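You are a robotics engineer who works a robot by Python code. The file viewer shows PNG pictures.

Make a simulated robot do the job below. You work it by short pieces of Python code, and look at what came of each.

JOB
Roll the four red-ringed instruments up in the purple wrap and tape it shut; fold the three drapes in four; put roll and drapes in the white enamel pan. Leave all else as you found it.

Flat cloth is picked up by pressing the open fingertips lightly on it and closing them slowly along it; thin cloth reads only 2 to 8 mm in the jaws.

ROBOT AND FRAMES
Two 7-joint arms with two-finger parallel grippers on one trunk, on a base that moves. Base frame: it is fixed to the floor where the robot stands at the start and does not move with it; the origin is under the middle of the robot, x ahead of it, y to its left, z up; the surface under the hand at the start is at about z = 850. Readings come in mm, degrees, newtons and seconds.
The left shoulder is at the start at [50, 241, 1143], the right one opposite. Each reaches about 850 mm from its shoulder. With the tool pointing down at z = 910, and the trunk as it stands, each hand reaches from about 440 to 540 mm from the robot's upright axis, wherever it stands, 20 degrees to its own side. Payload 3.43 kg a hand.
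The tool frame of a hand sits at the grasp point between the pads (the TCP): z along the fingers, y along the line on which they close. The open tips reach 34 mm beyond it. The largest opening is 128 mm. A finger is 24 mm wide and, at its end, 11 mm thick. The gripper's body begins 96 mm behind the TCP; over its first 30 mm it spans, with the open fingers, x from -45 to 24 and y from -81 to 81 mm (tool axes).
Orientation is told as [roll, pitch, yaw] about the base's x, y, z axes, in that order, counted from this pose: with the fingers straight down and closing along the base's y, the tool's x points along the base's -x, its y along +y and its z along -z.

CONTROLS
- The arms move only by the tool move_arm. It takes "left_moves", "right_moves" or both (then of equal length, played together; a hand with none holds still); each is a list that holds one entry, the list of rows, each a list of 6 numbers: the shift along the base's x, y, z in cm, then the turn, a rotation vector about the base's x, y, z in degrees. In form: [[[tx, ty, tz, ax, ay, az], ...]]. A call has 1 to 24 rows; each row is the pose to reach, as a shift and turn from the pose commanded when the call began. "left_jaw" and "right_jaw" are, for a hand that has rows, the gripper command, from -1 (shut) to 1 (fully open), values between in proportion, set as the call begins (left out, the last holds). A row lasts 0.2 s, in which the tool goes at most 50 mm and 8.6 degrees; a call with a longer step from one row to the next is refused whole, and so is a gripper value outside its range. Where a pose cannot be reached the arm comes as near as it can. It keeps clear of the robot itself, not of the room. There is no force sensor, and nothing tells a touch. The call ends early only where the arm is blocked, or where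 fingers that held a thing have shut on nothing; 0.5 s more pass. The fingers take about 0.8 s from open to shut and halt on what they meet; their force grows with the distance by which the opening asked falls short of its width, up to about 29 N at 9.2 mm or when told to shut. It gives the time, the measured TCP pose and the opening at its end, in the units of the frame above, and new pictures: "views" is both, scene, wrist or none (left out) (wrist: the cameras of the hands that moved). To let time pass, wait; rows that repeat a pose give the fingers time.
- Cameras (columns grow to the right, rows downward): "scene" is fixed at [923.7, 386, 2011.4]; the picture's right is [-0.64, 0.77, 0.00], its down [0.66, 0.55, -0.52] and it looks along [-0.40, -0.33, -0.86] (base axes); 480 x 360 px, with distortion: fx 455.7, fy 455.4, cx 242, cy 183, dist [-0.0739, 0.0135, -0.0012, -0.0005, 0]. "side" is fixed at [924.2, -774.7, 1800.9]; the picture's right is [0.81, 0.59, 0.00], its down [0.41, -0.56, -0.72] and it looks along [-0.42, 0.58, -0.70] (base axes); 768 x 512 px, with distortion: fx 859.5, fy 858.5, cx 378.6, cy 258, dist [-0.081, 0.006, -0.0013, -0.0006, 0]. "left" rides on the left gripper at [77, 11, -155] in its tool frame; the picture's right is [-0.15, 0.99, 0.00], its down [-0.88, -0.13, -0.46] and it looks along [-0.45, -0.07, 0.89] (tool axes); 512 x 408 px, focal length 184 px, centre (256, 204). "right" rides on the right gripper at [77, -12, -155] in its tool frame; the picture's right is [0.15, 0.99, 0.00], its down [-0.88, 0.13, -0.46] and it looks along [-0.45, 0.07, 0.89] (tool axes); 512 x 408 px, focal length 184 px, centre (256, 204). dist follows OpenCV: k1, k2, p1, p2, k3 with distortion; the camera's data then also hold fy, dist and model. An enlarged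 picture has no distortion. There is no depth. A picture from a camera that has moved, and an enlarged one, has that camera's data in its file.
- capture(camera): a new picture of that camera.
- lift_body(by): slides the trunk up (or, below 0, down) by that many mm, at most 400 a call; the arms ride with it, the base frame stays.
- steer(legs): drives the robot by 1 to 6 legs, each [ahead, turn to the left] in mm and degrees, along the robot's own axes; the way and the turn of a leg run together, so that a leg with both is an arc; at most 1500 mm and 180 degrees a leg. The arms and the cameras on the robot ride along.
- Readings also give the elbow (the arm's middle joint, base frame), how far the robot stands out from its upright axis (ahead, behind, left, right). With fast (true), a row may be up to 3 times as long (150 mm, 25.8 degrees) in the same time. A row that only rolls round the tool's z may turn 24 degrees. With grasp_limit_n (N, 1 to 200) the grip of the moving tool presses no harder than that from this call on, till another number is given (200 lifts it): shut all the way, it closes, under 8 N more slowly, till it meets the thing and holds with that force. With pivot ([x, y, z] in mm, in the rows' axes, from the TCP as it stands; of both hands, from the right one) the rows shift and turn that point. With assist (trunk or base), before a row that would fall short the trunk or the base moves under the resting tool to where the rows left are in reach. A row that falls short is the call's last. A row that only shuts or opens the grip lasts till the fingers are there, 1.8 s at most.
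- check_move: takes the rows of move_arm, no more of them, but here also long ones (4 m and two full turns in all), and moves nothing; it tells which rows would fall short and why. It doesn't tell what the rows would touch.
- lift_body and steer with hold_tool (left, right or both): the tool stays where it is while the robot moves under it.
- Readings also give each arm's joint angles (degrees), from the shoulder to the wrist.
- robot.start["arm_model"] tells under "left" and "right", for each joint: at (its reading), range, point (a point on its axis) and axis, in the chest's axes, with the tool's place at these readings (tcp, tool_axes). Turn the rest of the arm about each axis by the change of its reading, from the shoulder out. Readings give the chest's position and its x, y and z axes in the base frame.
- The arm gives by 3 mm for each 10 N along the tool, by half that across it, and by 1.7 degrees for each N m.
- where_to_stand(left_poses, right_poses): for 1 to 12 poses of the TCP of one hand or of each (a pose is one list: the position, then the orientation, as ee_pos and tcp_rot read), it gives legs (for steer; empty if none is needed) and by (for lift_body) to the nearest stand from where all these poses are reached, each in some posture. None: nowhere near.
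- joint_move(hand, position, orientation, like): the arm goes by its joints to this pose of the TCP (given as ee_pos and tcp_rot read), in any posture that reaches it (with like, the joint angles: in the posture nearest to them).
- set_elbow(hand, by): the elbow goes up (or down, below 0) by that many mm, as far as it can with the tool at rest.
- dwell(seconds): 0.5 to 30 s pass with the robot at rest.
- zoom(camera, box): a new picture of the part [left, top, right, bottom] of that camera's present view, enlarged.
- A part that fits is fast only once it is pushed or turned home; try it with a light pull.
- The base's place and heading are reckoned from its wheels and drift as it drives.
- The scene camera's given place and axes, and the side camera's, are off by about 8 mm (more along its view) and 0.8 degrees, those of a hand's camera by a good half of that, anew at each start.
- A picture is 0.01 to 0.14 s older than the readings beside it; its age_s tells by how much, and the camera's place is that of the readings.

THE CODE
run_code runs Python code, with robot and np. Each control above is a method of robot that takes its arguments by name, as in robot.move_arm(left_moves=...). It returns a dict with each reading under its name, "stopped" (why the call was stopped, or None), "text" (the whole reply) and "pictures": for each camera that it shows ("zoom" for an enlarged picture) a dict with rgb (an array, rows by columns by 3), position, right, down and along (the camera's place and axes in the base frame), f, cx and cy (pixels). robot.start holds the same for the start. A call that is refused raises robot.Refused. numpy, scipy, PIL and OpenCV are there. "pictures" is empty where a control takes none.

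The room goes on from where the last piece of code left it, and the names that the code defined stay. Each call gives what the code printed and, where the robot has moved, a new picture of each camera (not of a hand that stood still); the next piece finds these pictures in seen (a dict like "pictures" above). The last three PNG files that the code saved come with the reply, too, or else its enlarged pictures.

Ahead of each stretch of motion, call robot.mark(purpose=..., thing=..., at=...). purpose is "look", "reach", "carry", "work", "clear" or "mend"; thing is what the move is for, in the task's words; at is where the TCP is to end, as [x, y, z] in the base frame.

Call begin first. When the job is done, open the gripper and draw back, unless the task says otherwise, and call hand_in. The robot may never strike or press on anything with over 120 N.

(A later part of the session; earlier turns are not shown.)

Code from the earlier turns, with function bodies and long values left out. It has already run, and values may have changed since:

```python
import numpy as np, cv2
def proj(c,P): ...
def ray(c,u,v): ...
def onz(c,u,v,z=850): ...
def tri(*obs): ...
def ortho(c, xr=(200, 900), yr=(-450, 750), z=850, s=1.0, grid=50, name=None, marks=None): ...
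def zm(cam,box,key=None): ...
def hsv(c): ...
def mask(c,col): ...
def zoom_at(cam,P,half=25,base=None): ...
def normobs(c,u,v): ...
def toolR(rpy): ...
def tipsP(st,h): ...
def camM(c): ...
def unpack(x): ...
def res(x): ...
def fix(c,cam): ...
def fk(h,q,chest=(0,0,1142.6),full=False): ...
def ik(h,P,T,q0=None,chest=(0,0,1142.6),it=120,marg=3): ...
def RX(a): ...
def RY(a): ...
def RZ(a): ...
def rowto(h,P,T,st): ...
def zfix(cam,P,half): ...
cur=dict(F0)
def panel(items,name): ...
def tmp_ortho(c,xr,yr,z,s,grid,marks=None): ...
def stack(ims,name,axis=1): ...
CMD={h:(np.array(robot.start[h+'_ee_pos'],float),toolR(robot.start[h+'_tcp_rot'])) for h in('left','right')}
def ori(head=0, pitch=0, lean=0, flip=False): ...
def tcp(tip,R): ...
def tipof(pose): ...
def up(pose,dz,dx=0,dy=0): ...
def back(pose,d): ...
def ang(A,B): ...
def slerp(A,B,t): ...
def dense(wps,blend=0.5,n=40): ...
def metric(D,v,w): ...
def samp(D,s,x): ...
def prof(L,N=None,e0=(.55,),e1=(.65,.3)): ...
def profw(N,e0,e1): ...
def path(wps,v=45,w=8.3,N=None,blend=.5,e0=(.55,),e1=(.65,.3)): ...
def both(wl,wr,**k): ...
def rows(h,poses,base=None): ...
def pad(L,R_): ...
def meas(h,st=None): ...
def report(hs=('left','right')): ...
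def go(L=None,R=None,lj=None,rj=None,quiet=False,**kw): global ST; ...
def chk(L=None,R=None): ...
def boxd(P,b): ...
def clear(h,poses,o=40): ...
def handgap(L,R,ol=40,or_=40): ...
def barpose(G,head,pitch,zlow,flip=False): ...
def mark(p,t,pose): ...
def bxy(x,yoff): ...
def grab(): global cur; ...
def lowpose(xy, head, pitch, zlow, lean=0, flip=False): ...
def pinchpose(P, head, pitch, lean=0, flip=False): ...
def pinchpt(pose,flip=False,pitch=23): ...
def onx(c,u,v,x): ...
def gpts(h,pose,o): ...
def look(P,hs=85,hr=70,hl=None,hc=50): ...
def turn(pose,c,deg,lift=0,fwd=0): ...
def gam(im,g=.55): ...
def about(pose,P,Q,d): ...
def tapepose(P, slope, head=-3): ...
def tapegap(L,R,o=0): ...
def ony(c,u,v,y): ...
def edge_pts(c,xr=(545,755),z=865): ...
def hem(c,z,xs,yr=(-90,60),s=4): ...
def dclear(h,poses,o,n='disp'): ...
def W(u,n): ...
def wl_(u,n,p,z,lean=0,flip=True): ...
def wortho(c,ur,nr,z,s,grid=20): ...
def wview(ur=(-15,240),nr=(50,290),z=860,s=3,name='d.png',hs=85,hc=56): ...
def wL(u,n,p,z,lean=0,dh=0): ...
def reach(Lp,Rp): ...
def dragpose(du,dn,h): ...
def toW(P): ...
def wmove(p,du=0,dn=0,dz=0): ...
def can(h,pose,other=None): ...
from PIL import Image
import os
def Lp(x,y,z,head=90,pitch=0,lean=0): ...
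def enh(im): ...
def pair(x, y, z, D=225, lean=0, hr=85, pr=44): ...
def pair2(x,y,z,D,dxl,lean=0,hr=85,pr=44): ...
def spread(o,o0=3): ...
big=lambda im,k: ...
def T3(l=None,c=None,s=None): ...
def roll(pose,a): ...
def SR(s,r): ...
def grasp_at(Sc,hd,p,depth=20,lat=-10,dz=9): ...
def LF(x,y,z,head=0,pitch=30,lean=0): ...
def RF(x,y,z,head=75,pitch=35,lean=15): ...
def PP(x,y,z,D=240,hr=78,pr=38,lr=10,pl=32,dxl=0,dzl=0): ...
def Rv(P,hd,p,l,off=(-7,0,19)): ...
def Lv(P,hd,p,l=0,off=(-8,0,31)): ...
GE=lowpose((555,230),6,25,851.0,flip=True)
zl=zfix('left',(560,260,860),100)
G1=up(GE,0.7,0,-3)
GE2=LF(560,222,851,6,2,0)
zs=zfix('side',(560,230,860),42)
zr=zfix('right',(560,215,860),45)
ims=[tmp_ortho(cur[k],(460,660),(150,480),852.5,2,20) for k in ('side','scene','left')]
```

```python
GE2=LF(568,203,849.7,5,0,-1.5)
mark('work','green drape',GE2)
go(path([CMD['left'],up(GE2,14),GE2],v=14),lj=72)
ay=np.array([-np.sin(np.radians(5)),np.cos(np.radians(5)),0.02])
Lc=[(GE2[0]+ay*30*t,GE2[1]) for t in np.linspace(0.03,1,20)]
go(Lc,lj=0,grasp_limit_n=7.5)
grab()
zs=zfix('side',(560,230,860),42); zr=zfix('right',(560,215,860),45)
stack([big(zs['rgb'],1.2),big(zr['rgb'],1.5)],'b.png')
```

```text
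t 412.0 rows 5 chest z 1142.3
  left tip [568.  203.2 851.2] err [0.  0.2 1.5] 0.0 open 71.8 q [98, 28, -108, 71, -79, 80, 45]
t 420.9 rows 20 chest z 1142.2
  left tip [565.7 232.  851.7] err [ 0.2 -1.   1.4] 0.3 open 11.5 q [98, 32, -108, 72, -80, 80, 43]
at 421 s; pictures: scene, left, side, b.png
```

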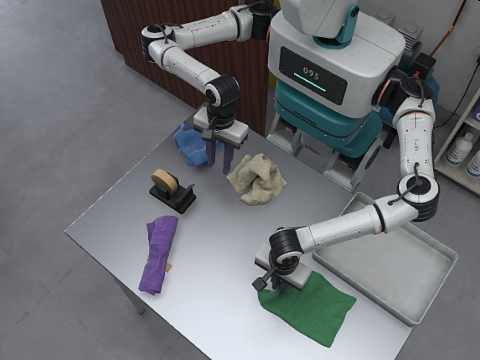

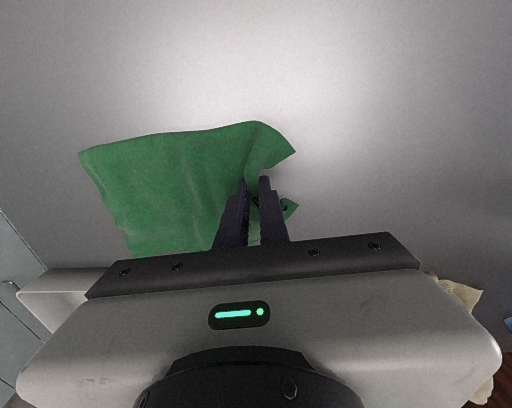

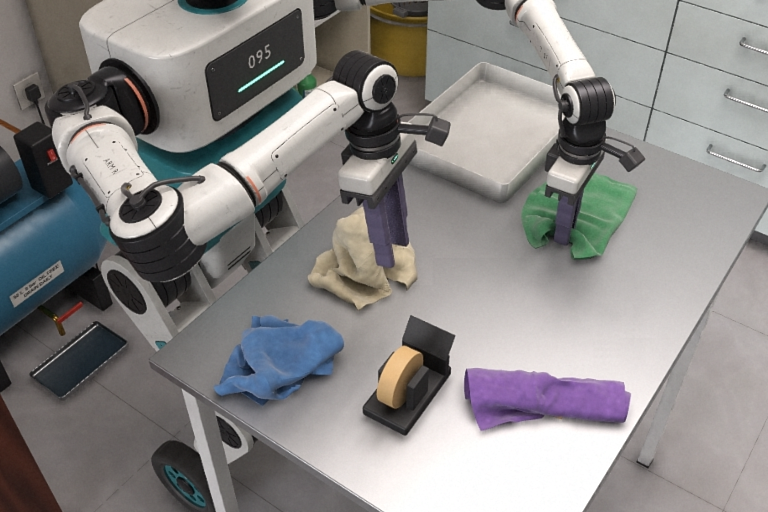

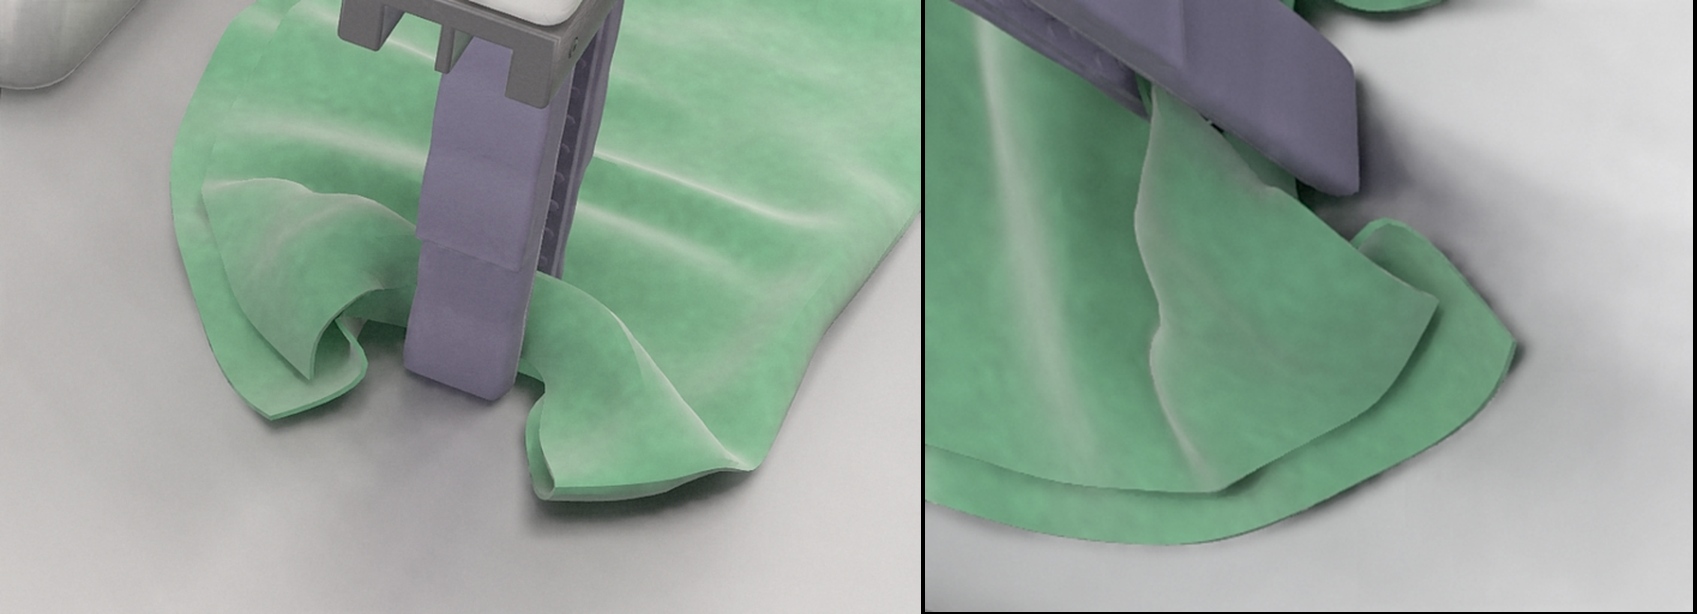

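```python
mark('work','green drape',LF(558,310,935,5,8,35))
go([up(CMD['left'],2)],lj=0,grasp_limit_n=14)
w=[LF(565,232,895,5,2,6),LF(562,265,928,5,6,22),LF(558,305,936,5,10,40)]
L=path([CMD['left']]+w,v=20,e0=(.4,.7))
t=chk(L)
if 'every row' in t:
    go(L)
    grab()
    zs=zfix('side',(560,310,890),62); zc=zfix('scene',(560,310,890),48); zl=zfix('left',(560,300,900),110)
    stack([big(zs['rgb'],1.2),big(zc['rgb'],1.7)],'a.png'); Image.fromarray(big(zl['rgb'],1.6)).save('b.png')
```

```text
t 421.7 rows 1 chest z 1142.2
  left tip [565.6 233.2 852.1] err [ 0.1  0.2 -0.2] 0.2 open 8.9 q [98, 32, -108, 72, -80, 80, 43]
chk 9 every row is in reach
t 424.1 rows 9 chest z 1142.2
  left tip [558.3 304.9 936.3] err [ 0.2 -0.2  0.4] 0.4 open 8.5 q [90, 65, -91, 78, -54, 69, 14]
at 424 s; pictures: scene, left, side, a.png, b.png
```

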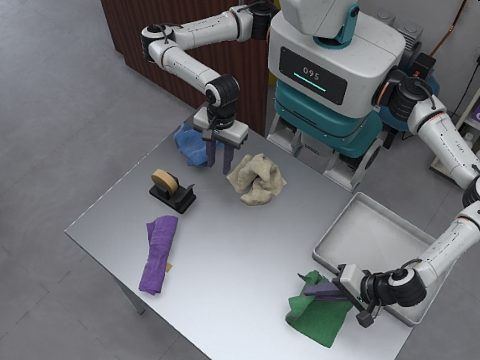

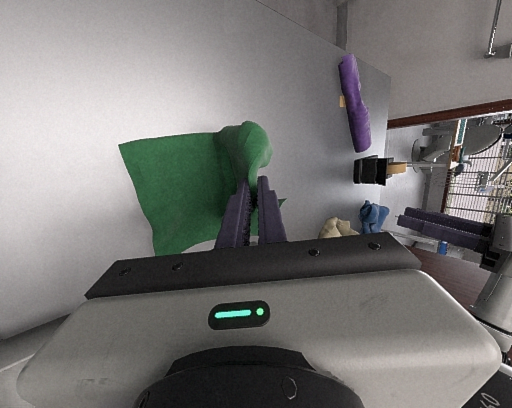

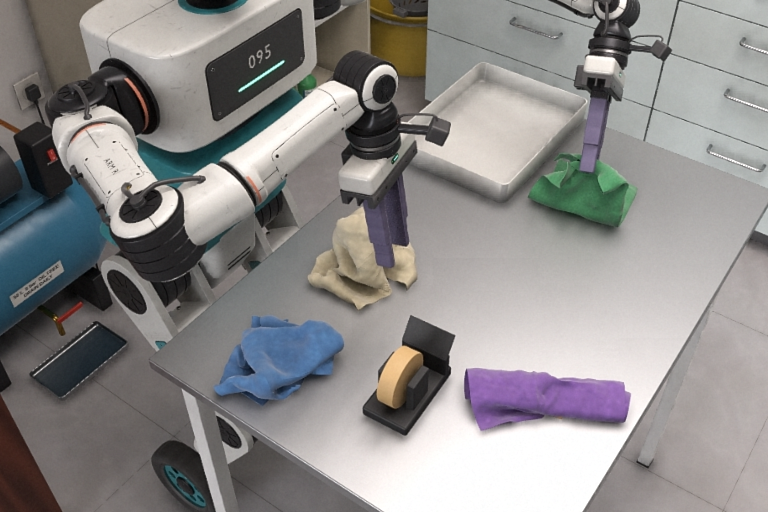

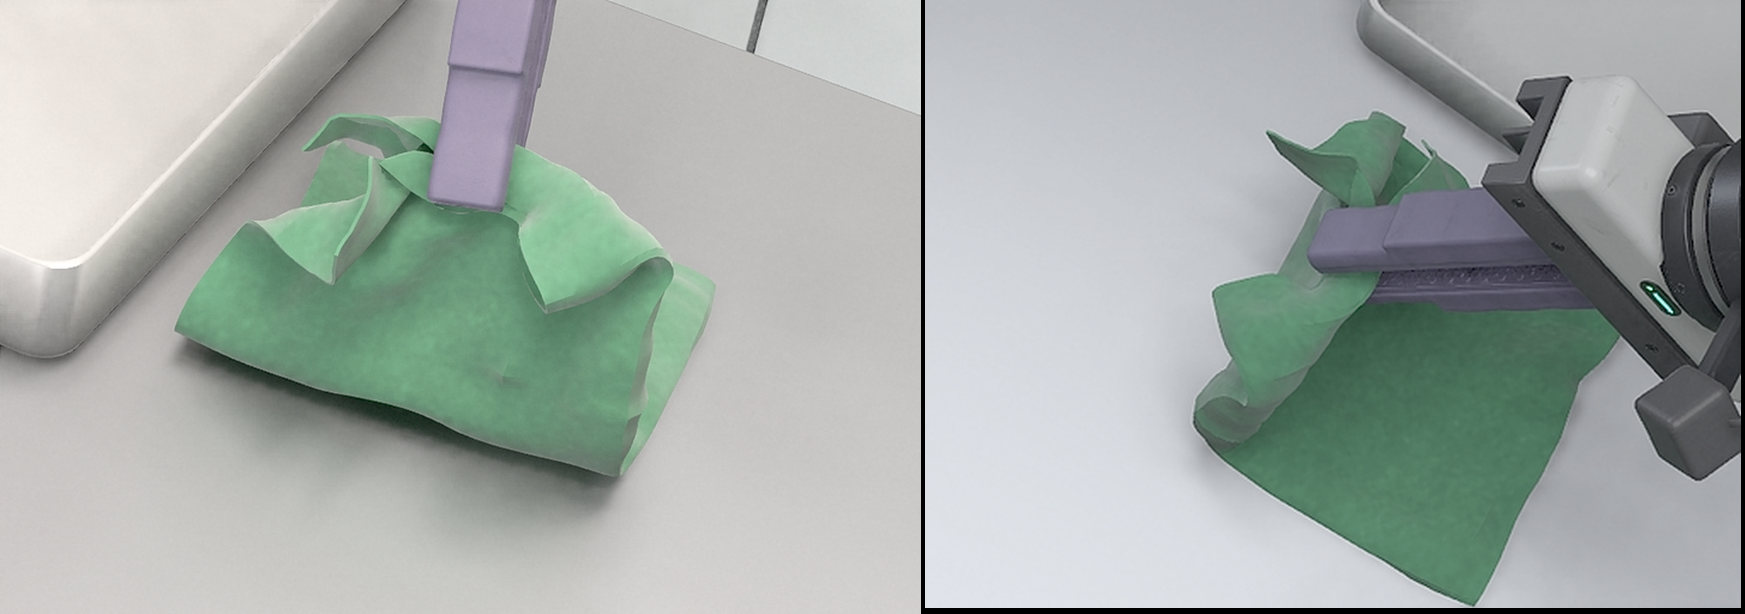

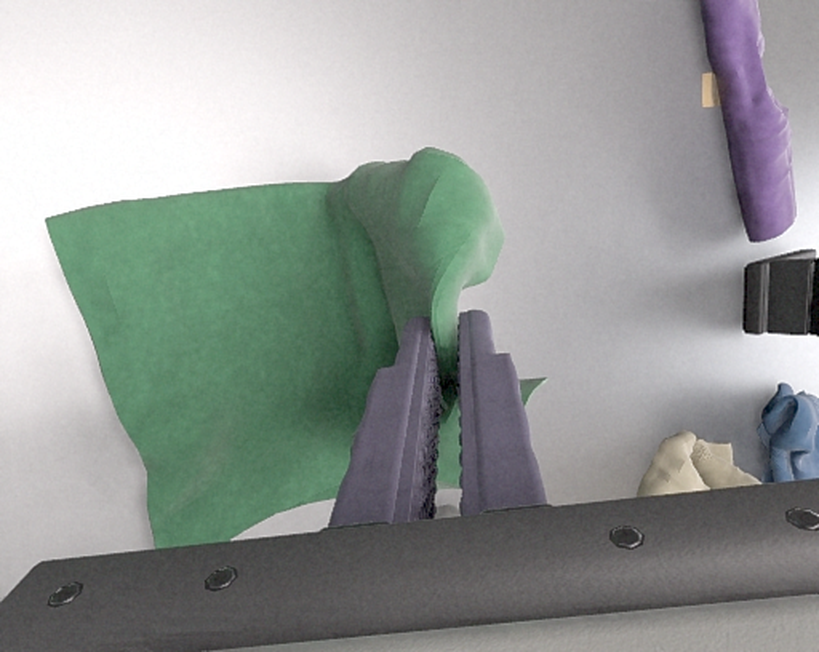

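```python
print('far-left corner',onz(zl,47/1.6,217/1.6,855),onz(zc,(1475-925)/1.7,603/1.7,855),'near-left',onz(zs,333/1.2,143/1.2,853),'mid',onz(zl,147/1.6,465/1.6,854))
print('fold far',tri((zs,622/1.2,473/1.2),(zc,(1197-925)/1.7,425/1.7)))
print('fold near',onz(zs,177/1.2,328/1.2,865))
for y,z,l,p in [(335,905,52,12),(350,884,57,14),(395,900,57,14)]:
    P=LF(554,y,z,5,p,l); print(can('left',P)); clear('left',[P],26)
```

```text
far-left corner [612.31973656 418.42315083 855.        ] [611.59767885 417.4035453  855.        ] near-left [463.89477991 414.74415617 853.        ] mid [514.633201   404.43630965 854.        ]
fold far (array([629.2, 292.6, 866.6]), array([2.4, 2.4]))
fold near [474.12664528 273.97437204 865.        ]
ok
left clear {}
ok
left clear {'fing-table': (12.0, 0), 'body-pan': (29.1, 0)}
ok
left clear {'fing-table': (28.0, 0)}
at 424 s; pictures: scene, side
```

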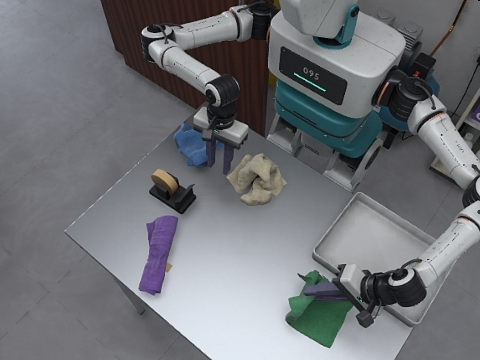

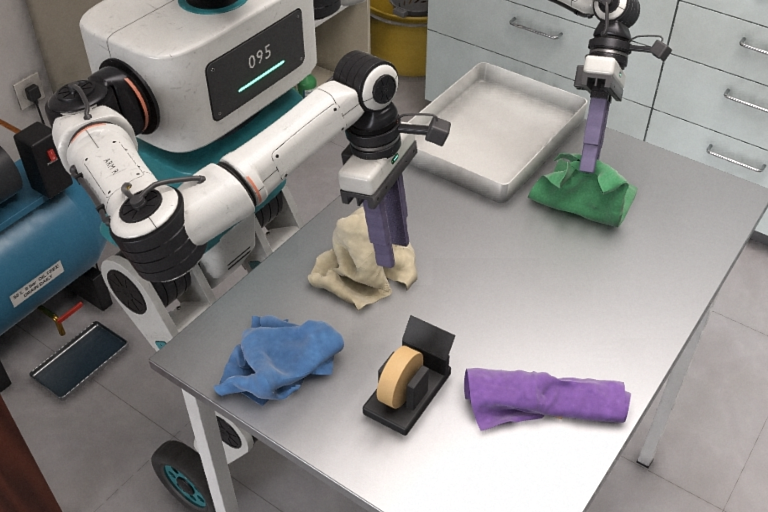

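```python
w=[LF(553,338,912,5,12,52),LF(549,353,883,5,13,57)]
L=path([CMD['left']]+w,v=18,e0=(.5,))
L3=path([w[-1],LF(545,398,897,5,13,57),LF(540,430,950,5,10,35)],v=28)
t=chk(L+L3); clear('left',L+L3,30)
if 'every row' in t:
    mark('work','green drape',w[-1])
    go(L)
    mark('clear','green drape',L3[-1])
    go([up(CMD['left'],1)],lj=30,grasp_limit_n=20)
    go(L3)
    grab()
    zs=zfix('side',(545,350,865),50); zc=zfix('scene',(545,350,865),42); zl=zfix('left',(545,350,865),90)
    stack([big(zs['rgb'],1.2),big(zc['rgb'],1.7)],'a.png'); Image.fromarray(big(zl['rgb'],1.6)).save('b.png')
```

```text
chk 13 every row is in reach
left clear {'fing-table': (9.4, 6), 'body-pan': (27.1, 6)}
t 426.2 rows 7 chest z 1142.2
  left tip [549.2 353.4 882.6] err [ 0.2  0.4 -0.3] 0.3 open 8.1 q [72, 67, -86, 62, -30, 70, -13]
t 427.2 rows 1 chest z 1142.2
  left tip [548.9 353.  883.9] err [-0.1 -0.  -0. ] 0.3 open 30.3 q [72, 67, -86, 62, -30, 70, -13]
t 428.9 rows 6 chest z 1144.0
  left tip [540.1 430.4 949.9] err [ 0.1  0.3 -0. ] 0.2 open 30.3 q [94, 68, -91, 61, -55, 84, 0]
at 429 s; pictures: scene, left, side, a.png, b.png
```

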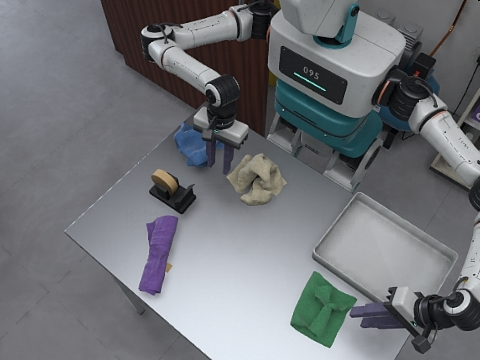

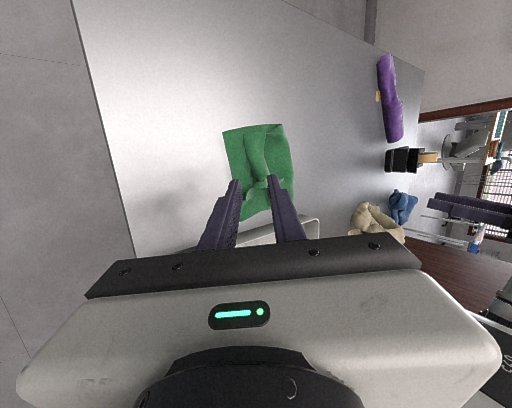

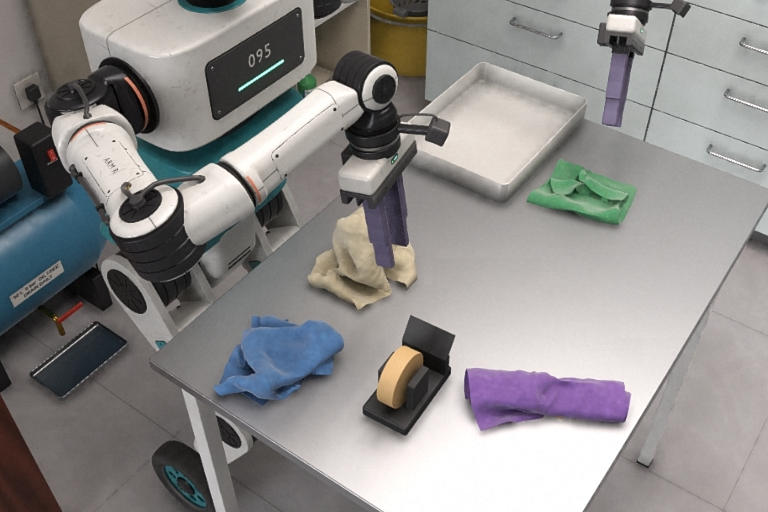

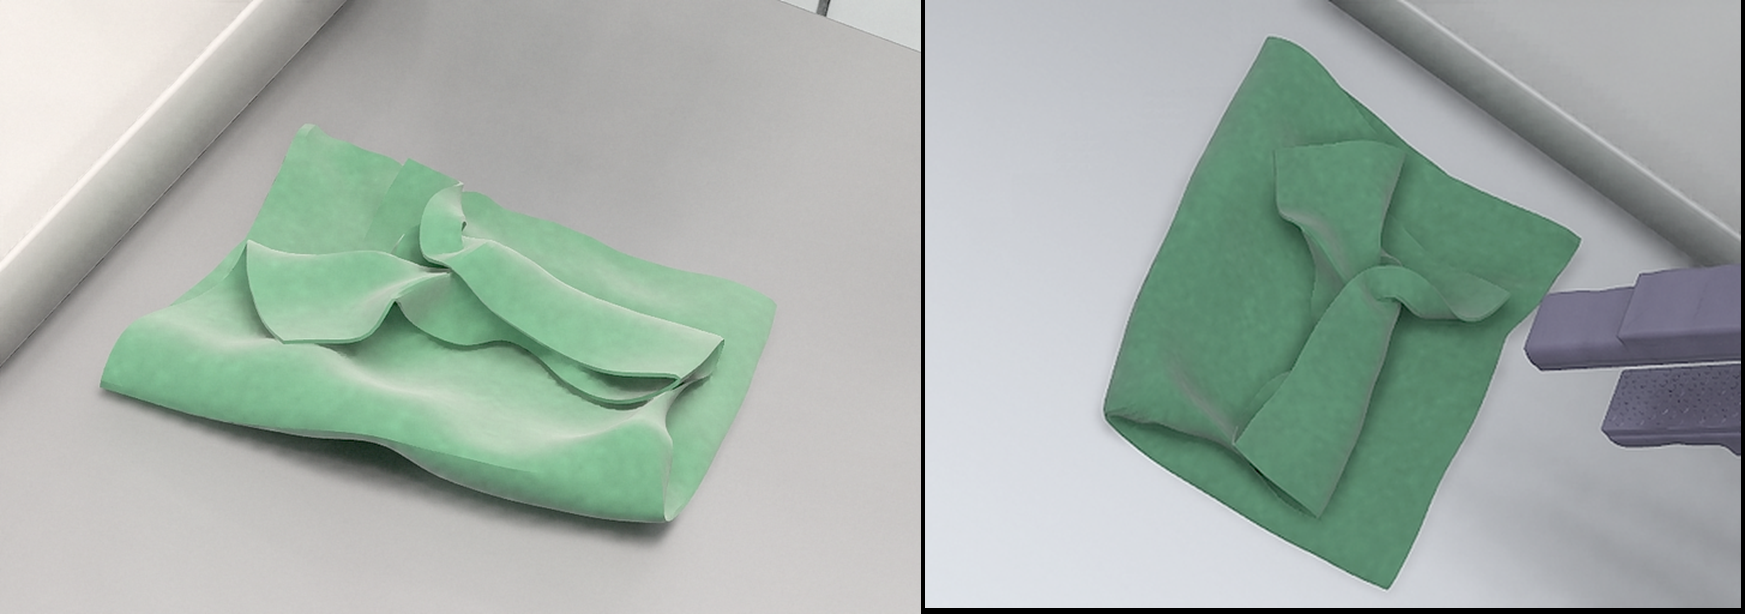

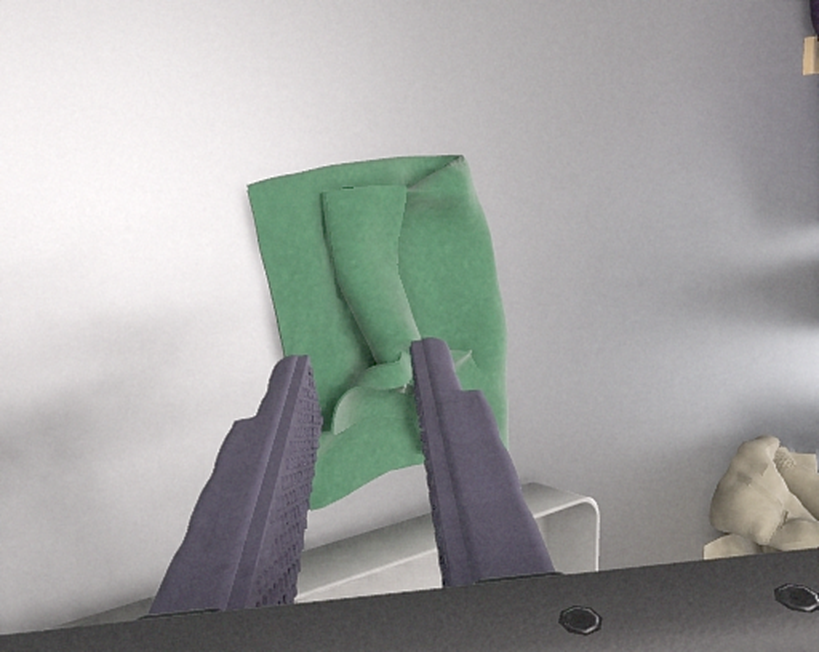

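```python
def SC(s,c): return tri((zs,s[0]/1.2,s[1]/1.2),(zc,(c[0]-925)/1.7,c[1]/1.7))
print('far ear',SC((680,378),(1237,441))); print('far crease',SC((722,338),(1318,515)))
print('near ear a',SC((283,341),(1278,205)),SC((283,341),(1273,150)));print('near ear b',SC((247,241),(1273,150)),SC((247,241),(1403,150)))
print('inner ear',SC((461,184),(1470,320)),SC((408,159),(1508,291)))
print('neck',SC((445,268),(1355,280)))
ims=[tmp_ortho(z,(450,650),(260,440),866,3.4,20) for z in (zs,zc,zl)]
os.remove('/tmp/_t.png'); stack([gam(i,0.7) for i in ims],'c.png')
```

```text
far ear (array([609. , 349.3, 872.5]), array([0.9, 0.9]))
far crease (array([608.5, 385.1, 861.8]), array([0., 0.]))
near ear a (array([516.6, 312.1, 859.6]), array([8.1, 8.1])) (array([513.2, 300.8, 871.4]), array([0.2, 0.2]))
near ear b (array([509.2, 301.3, 896.1]), array([12.3, 12.3])) (array([482.8, 337.9, 868.8]), array([0.1, 0.1]))
inner ear (array([522.8, 390.2, 874.6]), array([0.5, 0.5])) (array([504.3, 395.3, 871.8]), array([0.2, 0.2]))
neck (array([536.9, 350.6, 876.3]), array([0.4, 0.4]))
at 429 s; pictures: c.png
```

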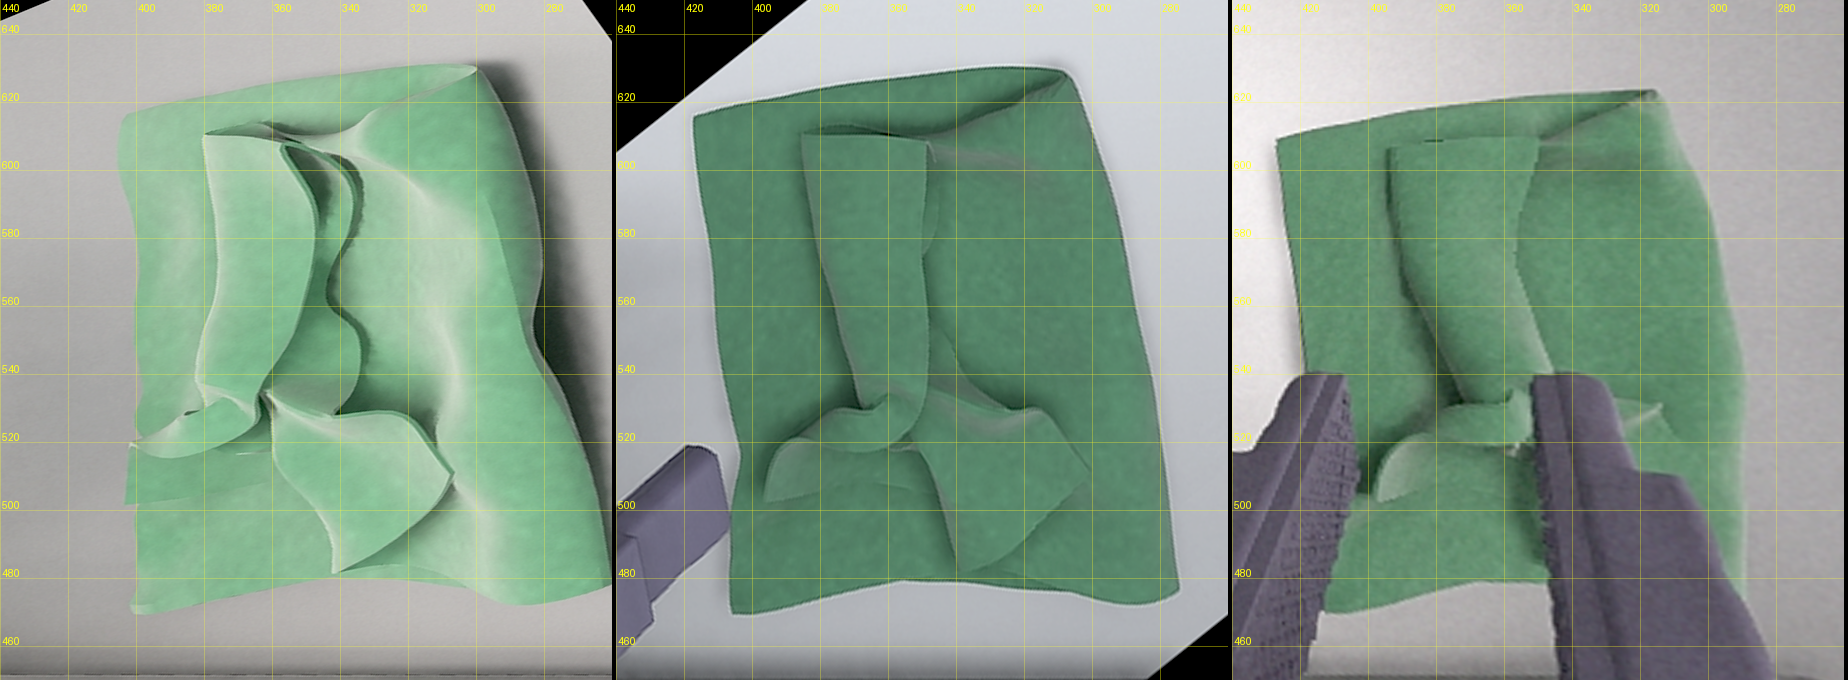

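```python
S0=LF(566,311,853.6,5,3,-1.3)
L=path([CMD['left'],LF(560,340,925,5,5,10),up(S0,35),S0],v=30)
t=chk(L); clear('left',L,4)
ay=np.array([-np.sin(np.radians(5)),np.cos(np.radians(5)),0.022])
if 'every row' in t:
    mark('mend','green drape',S0)
    go(L,lj=3)
    go([(S0[0]+ay*s,S0[1]) for s in (15,31,44)],lj=91)
    grab()
    zs=zfix('side',(545,350,865),50); zl=zfix('left',(545,350,865),100)
    stack([big(zs['rgb'],1.2),big(zl['rgb'],1.5)],'a.png')
```

```text
chk 8 every row is in reach
left clear {'fing-table': (2.4, 7)}
t 431.0 rows 8 chest z 1143.0
  left tip [566.8 310.6 854.5] err [ 0.7 -0.3  0.9] 0.3 open 2.2 q [97, 43, -105, 76, -85, 79, 36]
t 432.5 rows 3 chest z 1142.9
  left tip [562.3 354.9 854.3] err [ 0.1  0.1 -0.3] 0.0 open 91.4 q [97, 48, -105, 74, -85, 80, 31]
at 433 s; pictures: scene, left, side, a.png
```

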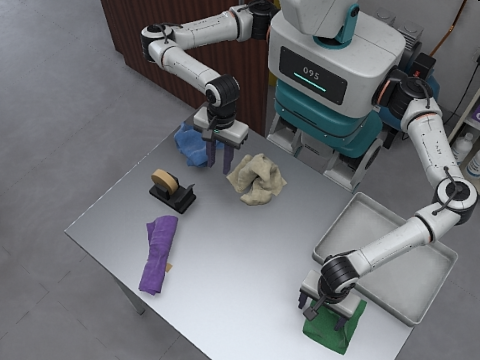

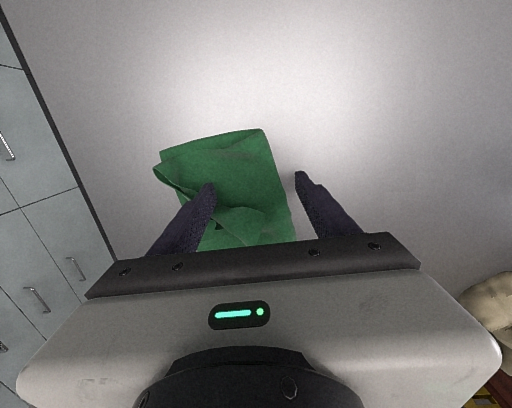

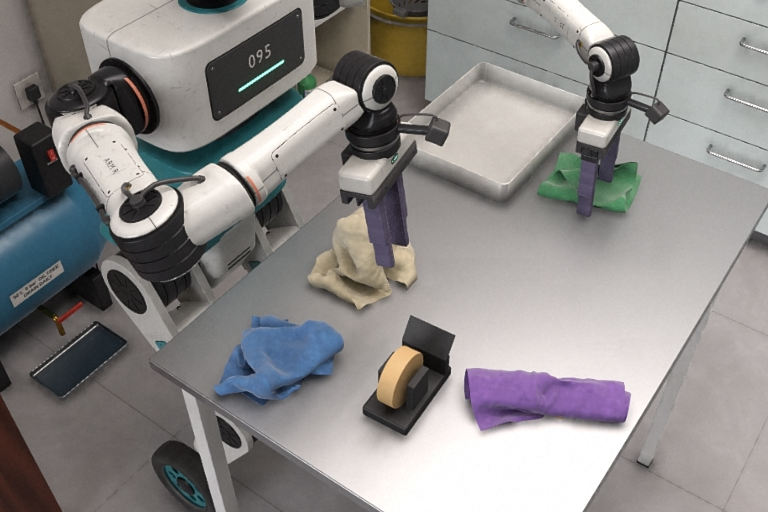

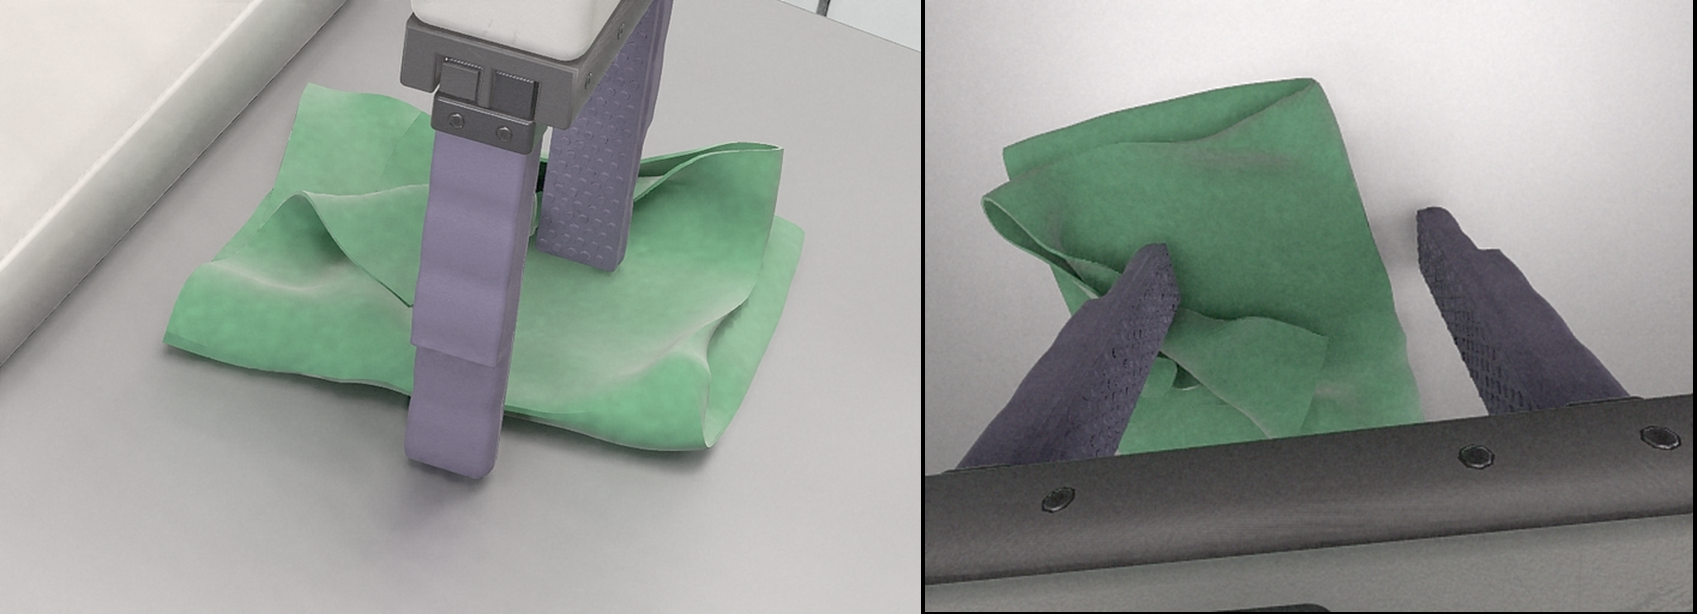

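```python
L=path([CMD['left'],up(CMD['left'],25,-1,8),LF(520,385,925,20,12,0)],v=28)
chk(L); go(L)
grab()
zs=zfix('side',(545,390,865),50); zc=zfix('scene',(545,390,865),42); zl=zfix('left',(545,390,865),100)
stack([big(zs['rgb'],1.2),big(zl['rgb'],1.5)],'a.png')
ims=[tmp_ortho(z,(450,650),(300,480),864,3.4,20) for z in (zs,zc,zl)]
os.remove('/tmp/_t.png'); stack([gam(i,0.7) for i in ims],'c.png')
```

```text
chk 5 every row is in reach
t 434.1 rows 5 chest z 1142.9
  left tip [520.2 384.7 925.4] err [ 0.  -0.3  0.3] 0.3 open 91.4 q [106, 63, -103, 96, -92, 83, 53]
at 434 s; pictures: scene, left, side, a.png, c.png
```

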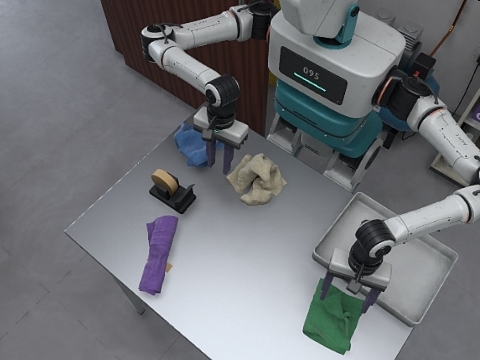

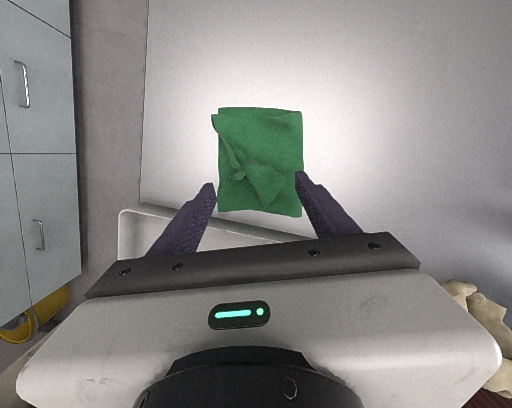

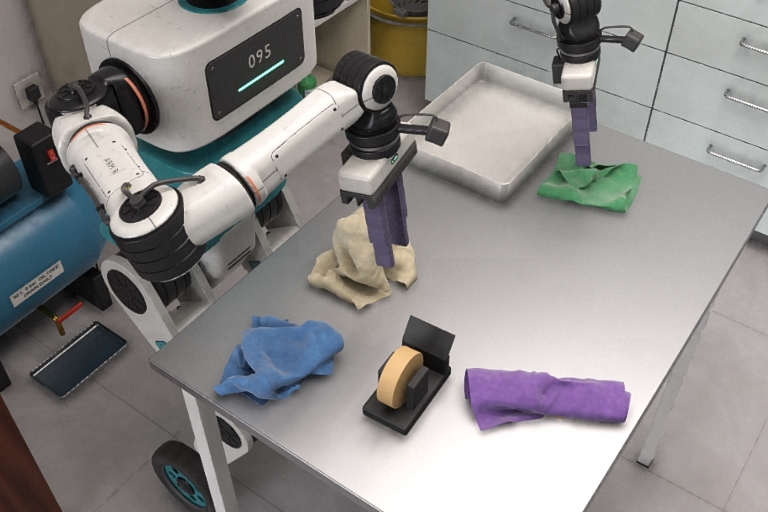

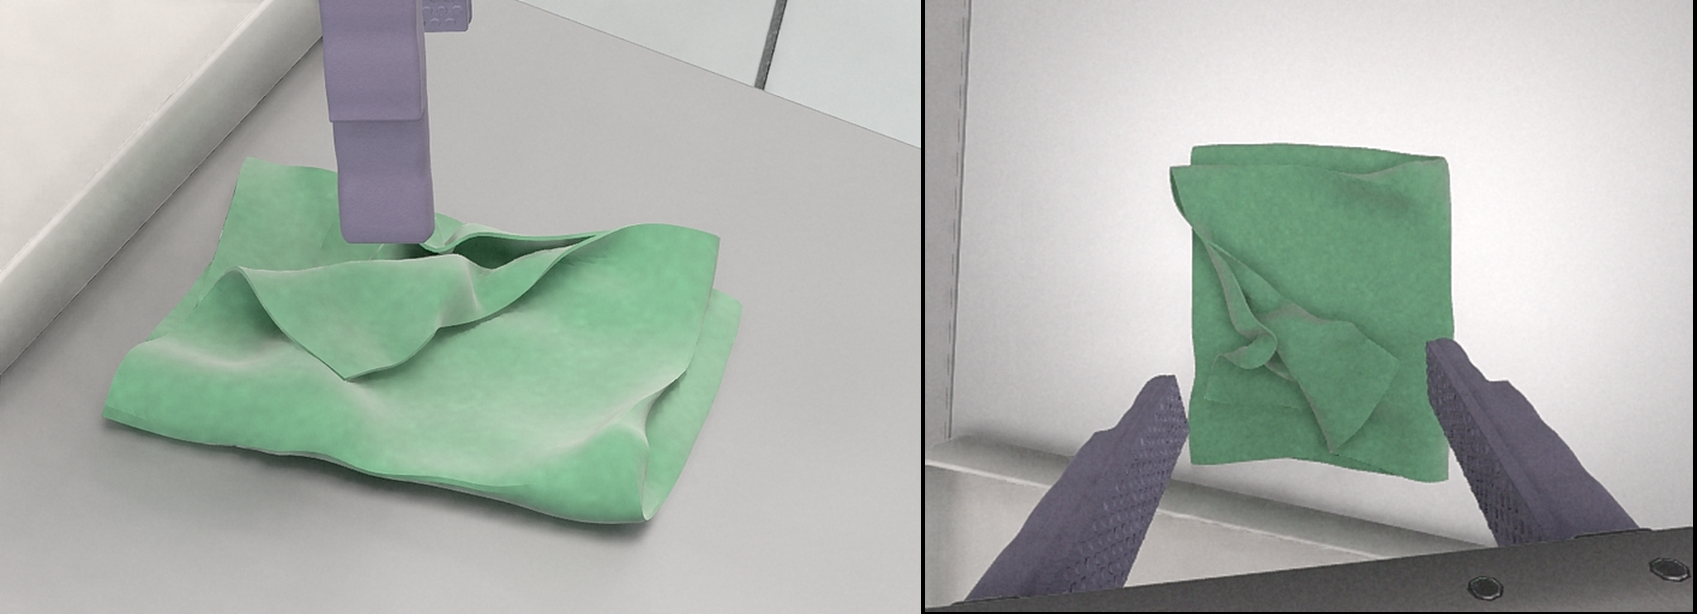

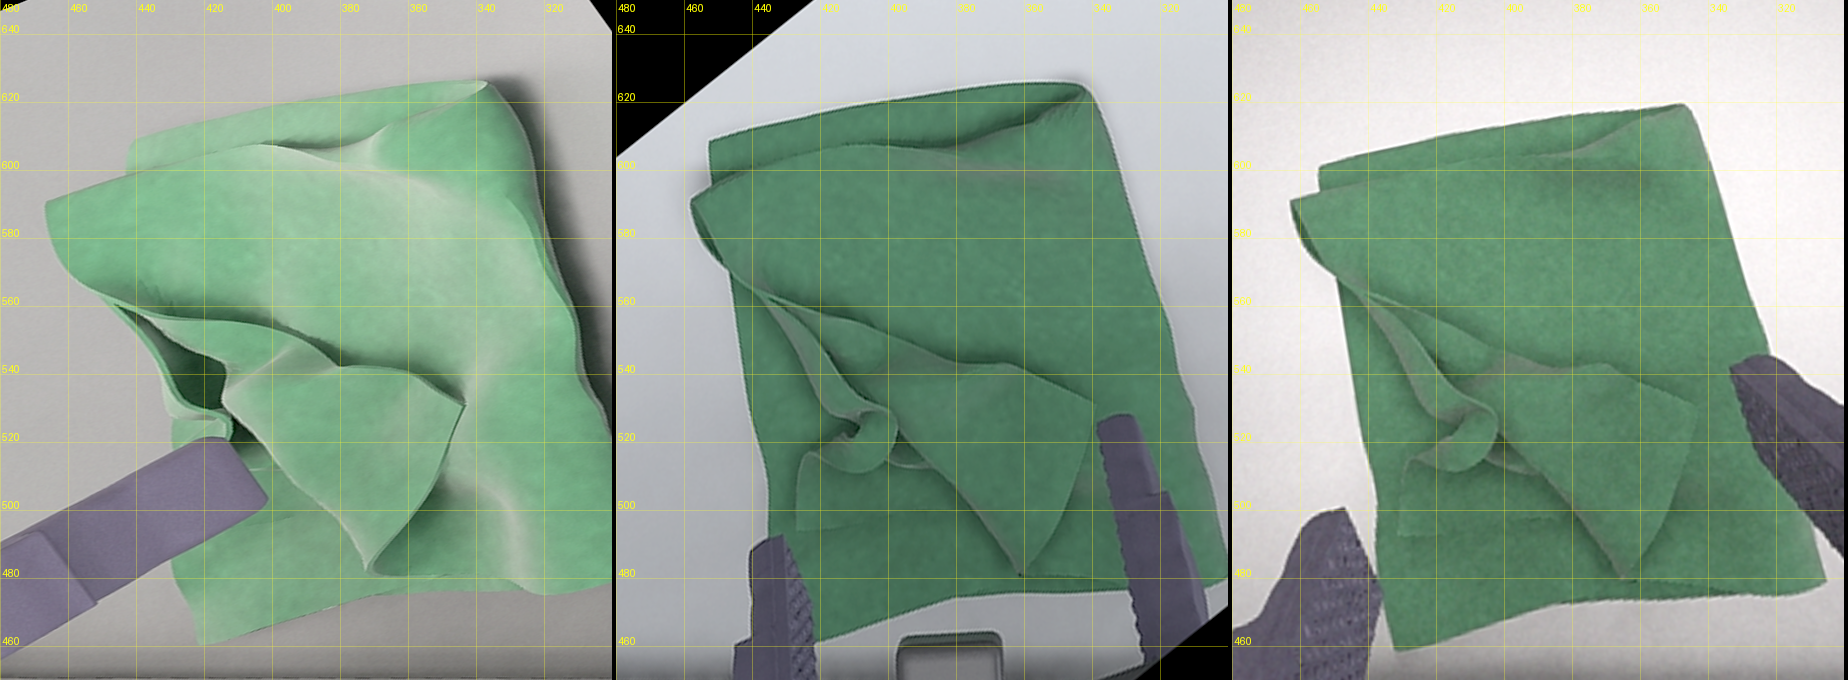

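```python
E0=LF(526,354,858.5,-62,0,0)
L=path([CMD['left'],up(E0,32),E0],v=26)
w=[LF(520,362,890,-62,8,0),LF(498,385,905,-60,22,0),LF(476,408,885,-58,38,0),LF(470,414,868,-58,42,0)]
L2=path([E0]+w,v=18)
t=chk(L+L2); clear('left',L+L2,30)
if 'every row' in t:
    mark('mend','green drape',E0)
    go(L,lj=46)
    go([E0],lj=0,grasp_limit_n=9)
    grab()
    zs=zfix('side',(530,360,865),36); zl=zfix('left',(526,360,865),70)
    stack([big(zs['rgb'],1.2),big(zl['rgb'],1.5)],'a.png')
```

```text
chk 23 every row is in reach
left clear {'fing-table': (8.2, 12), 'fing-pan': (0.0, 20)}
t 437.2 rows 13 chest z 1142.9
  left tip [526.2 353.6 858.1] err [ 0.3 -0.5 -0.4] 0.2 open 45.5 q [98, 52, -105, 81, -84, 82, -34]
t 440.1 rows 1 chest z 1142.9
  left tip [526.2 353.6 859.3] err [ 0.2 -0.5  0.8] 0.1 open 6.3 q [98, 52, -105, 81, -84, 82, -34]
at 440 s; pictures: scene, left, side, a.png
```

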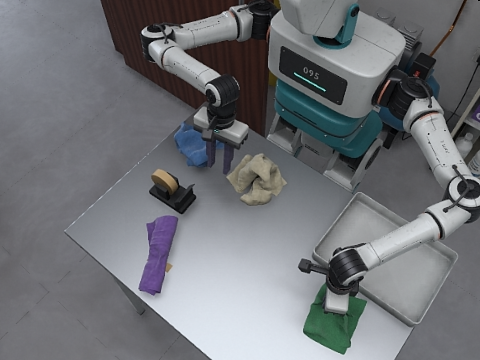

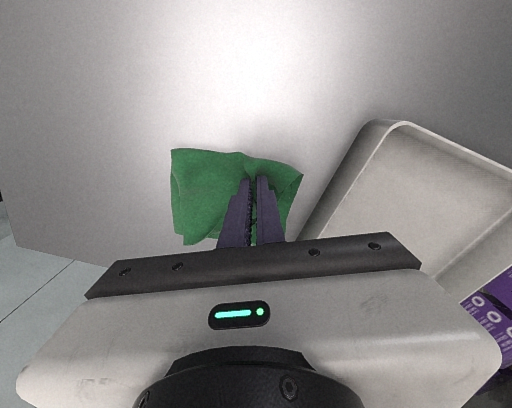

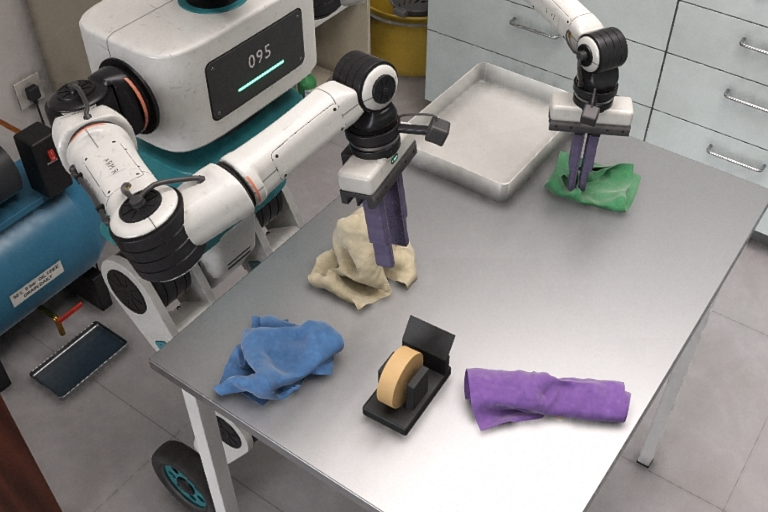

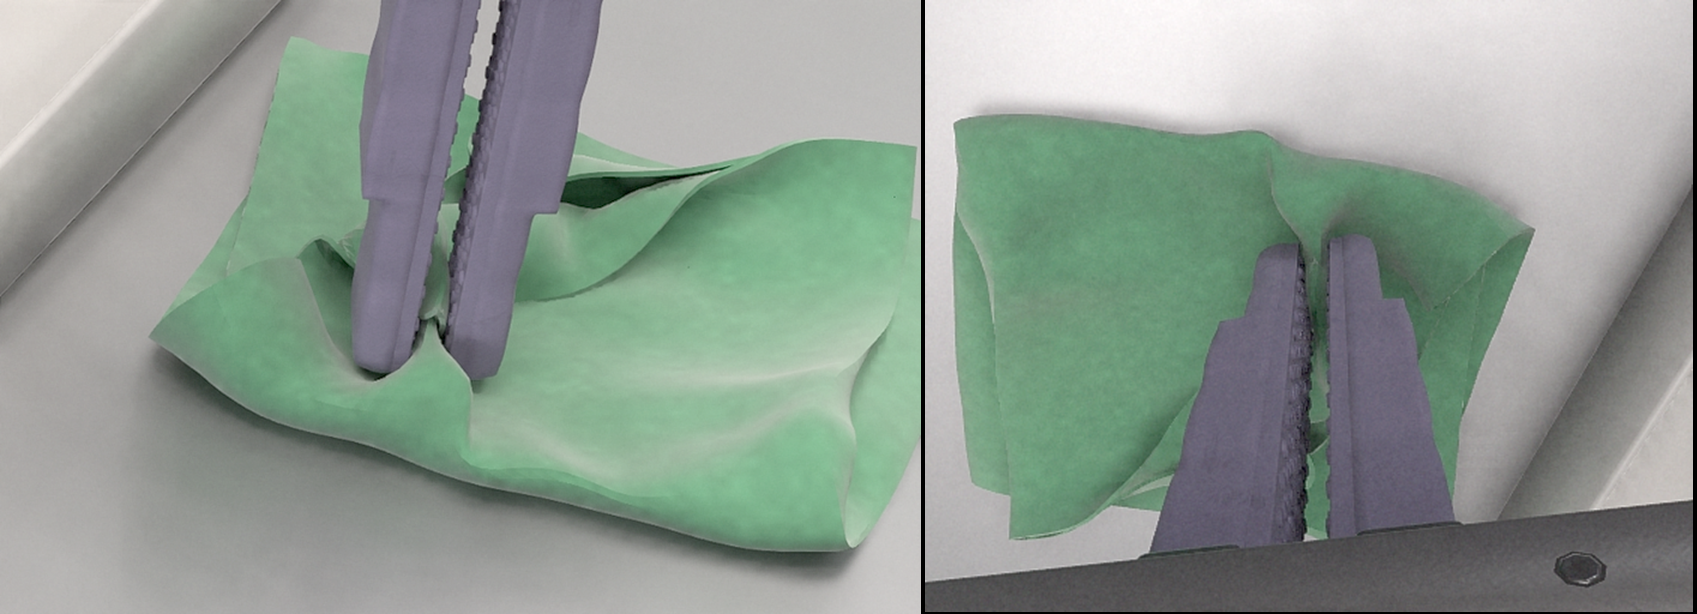

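```python
go([E0],lj=44,grasp_limit_n=20)
go(path([E0,up(E0,16)],v=10))
grab()
zs=zfix('side',(530,360,865),36); zl=zfix('left',(526,360,865),70)
stack([big(zs['rgb'],1.2),big(zl['rgb'],1.5)],'a.png')
```

```text
t 441.0 rows 1 chest z 1142.8
  left tip [526.  353.6 858. ] err [ 0.1 -0.5 -0.5] 0.2 open 44.4 q [98, 52, -105, 81, -84, 82, -34]
t 442.1 rows 4 chest z 1142.8
  left tip [526.2 353.6 874.2] err [ 0.2 -0.5 -0.3] 0.1 open 44.4 q [100, 52, -104, 81, -83, 84, -34]
at 442 s; pictures: scene, left, side, a.png
```

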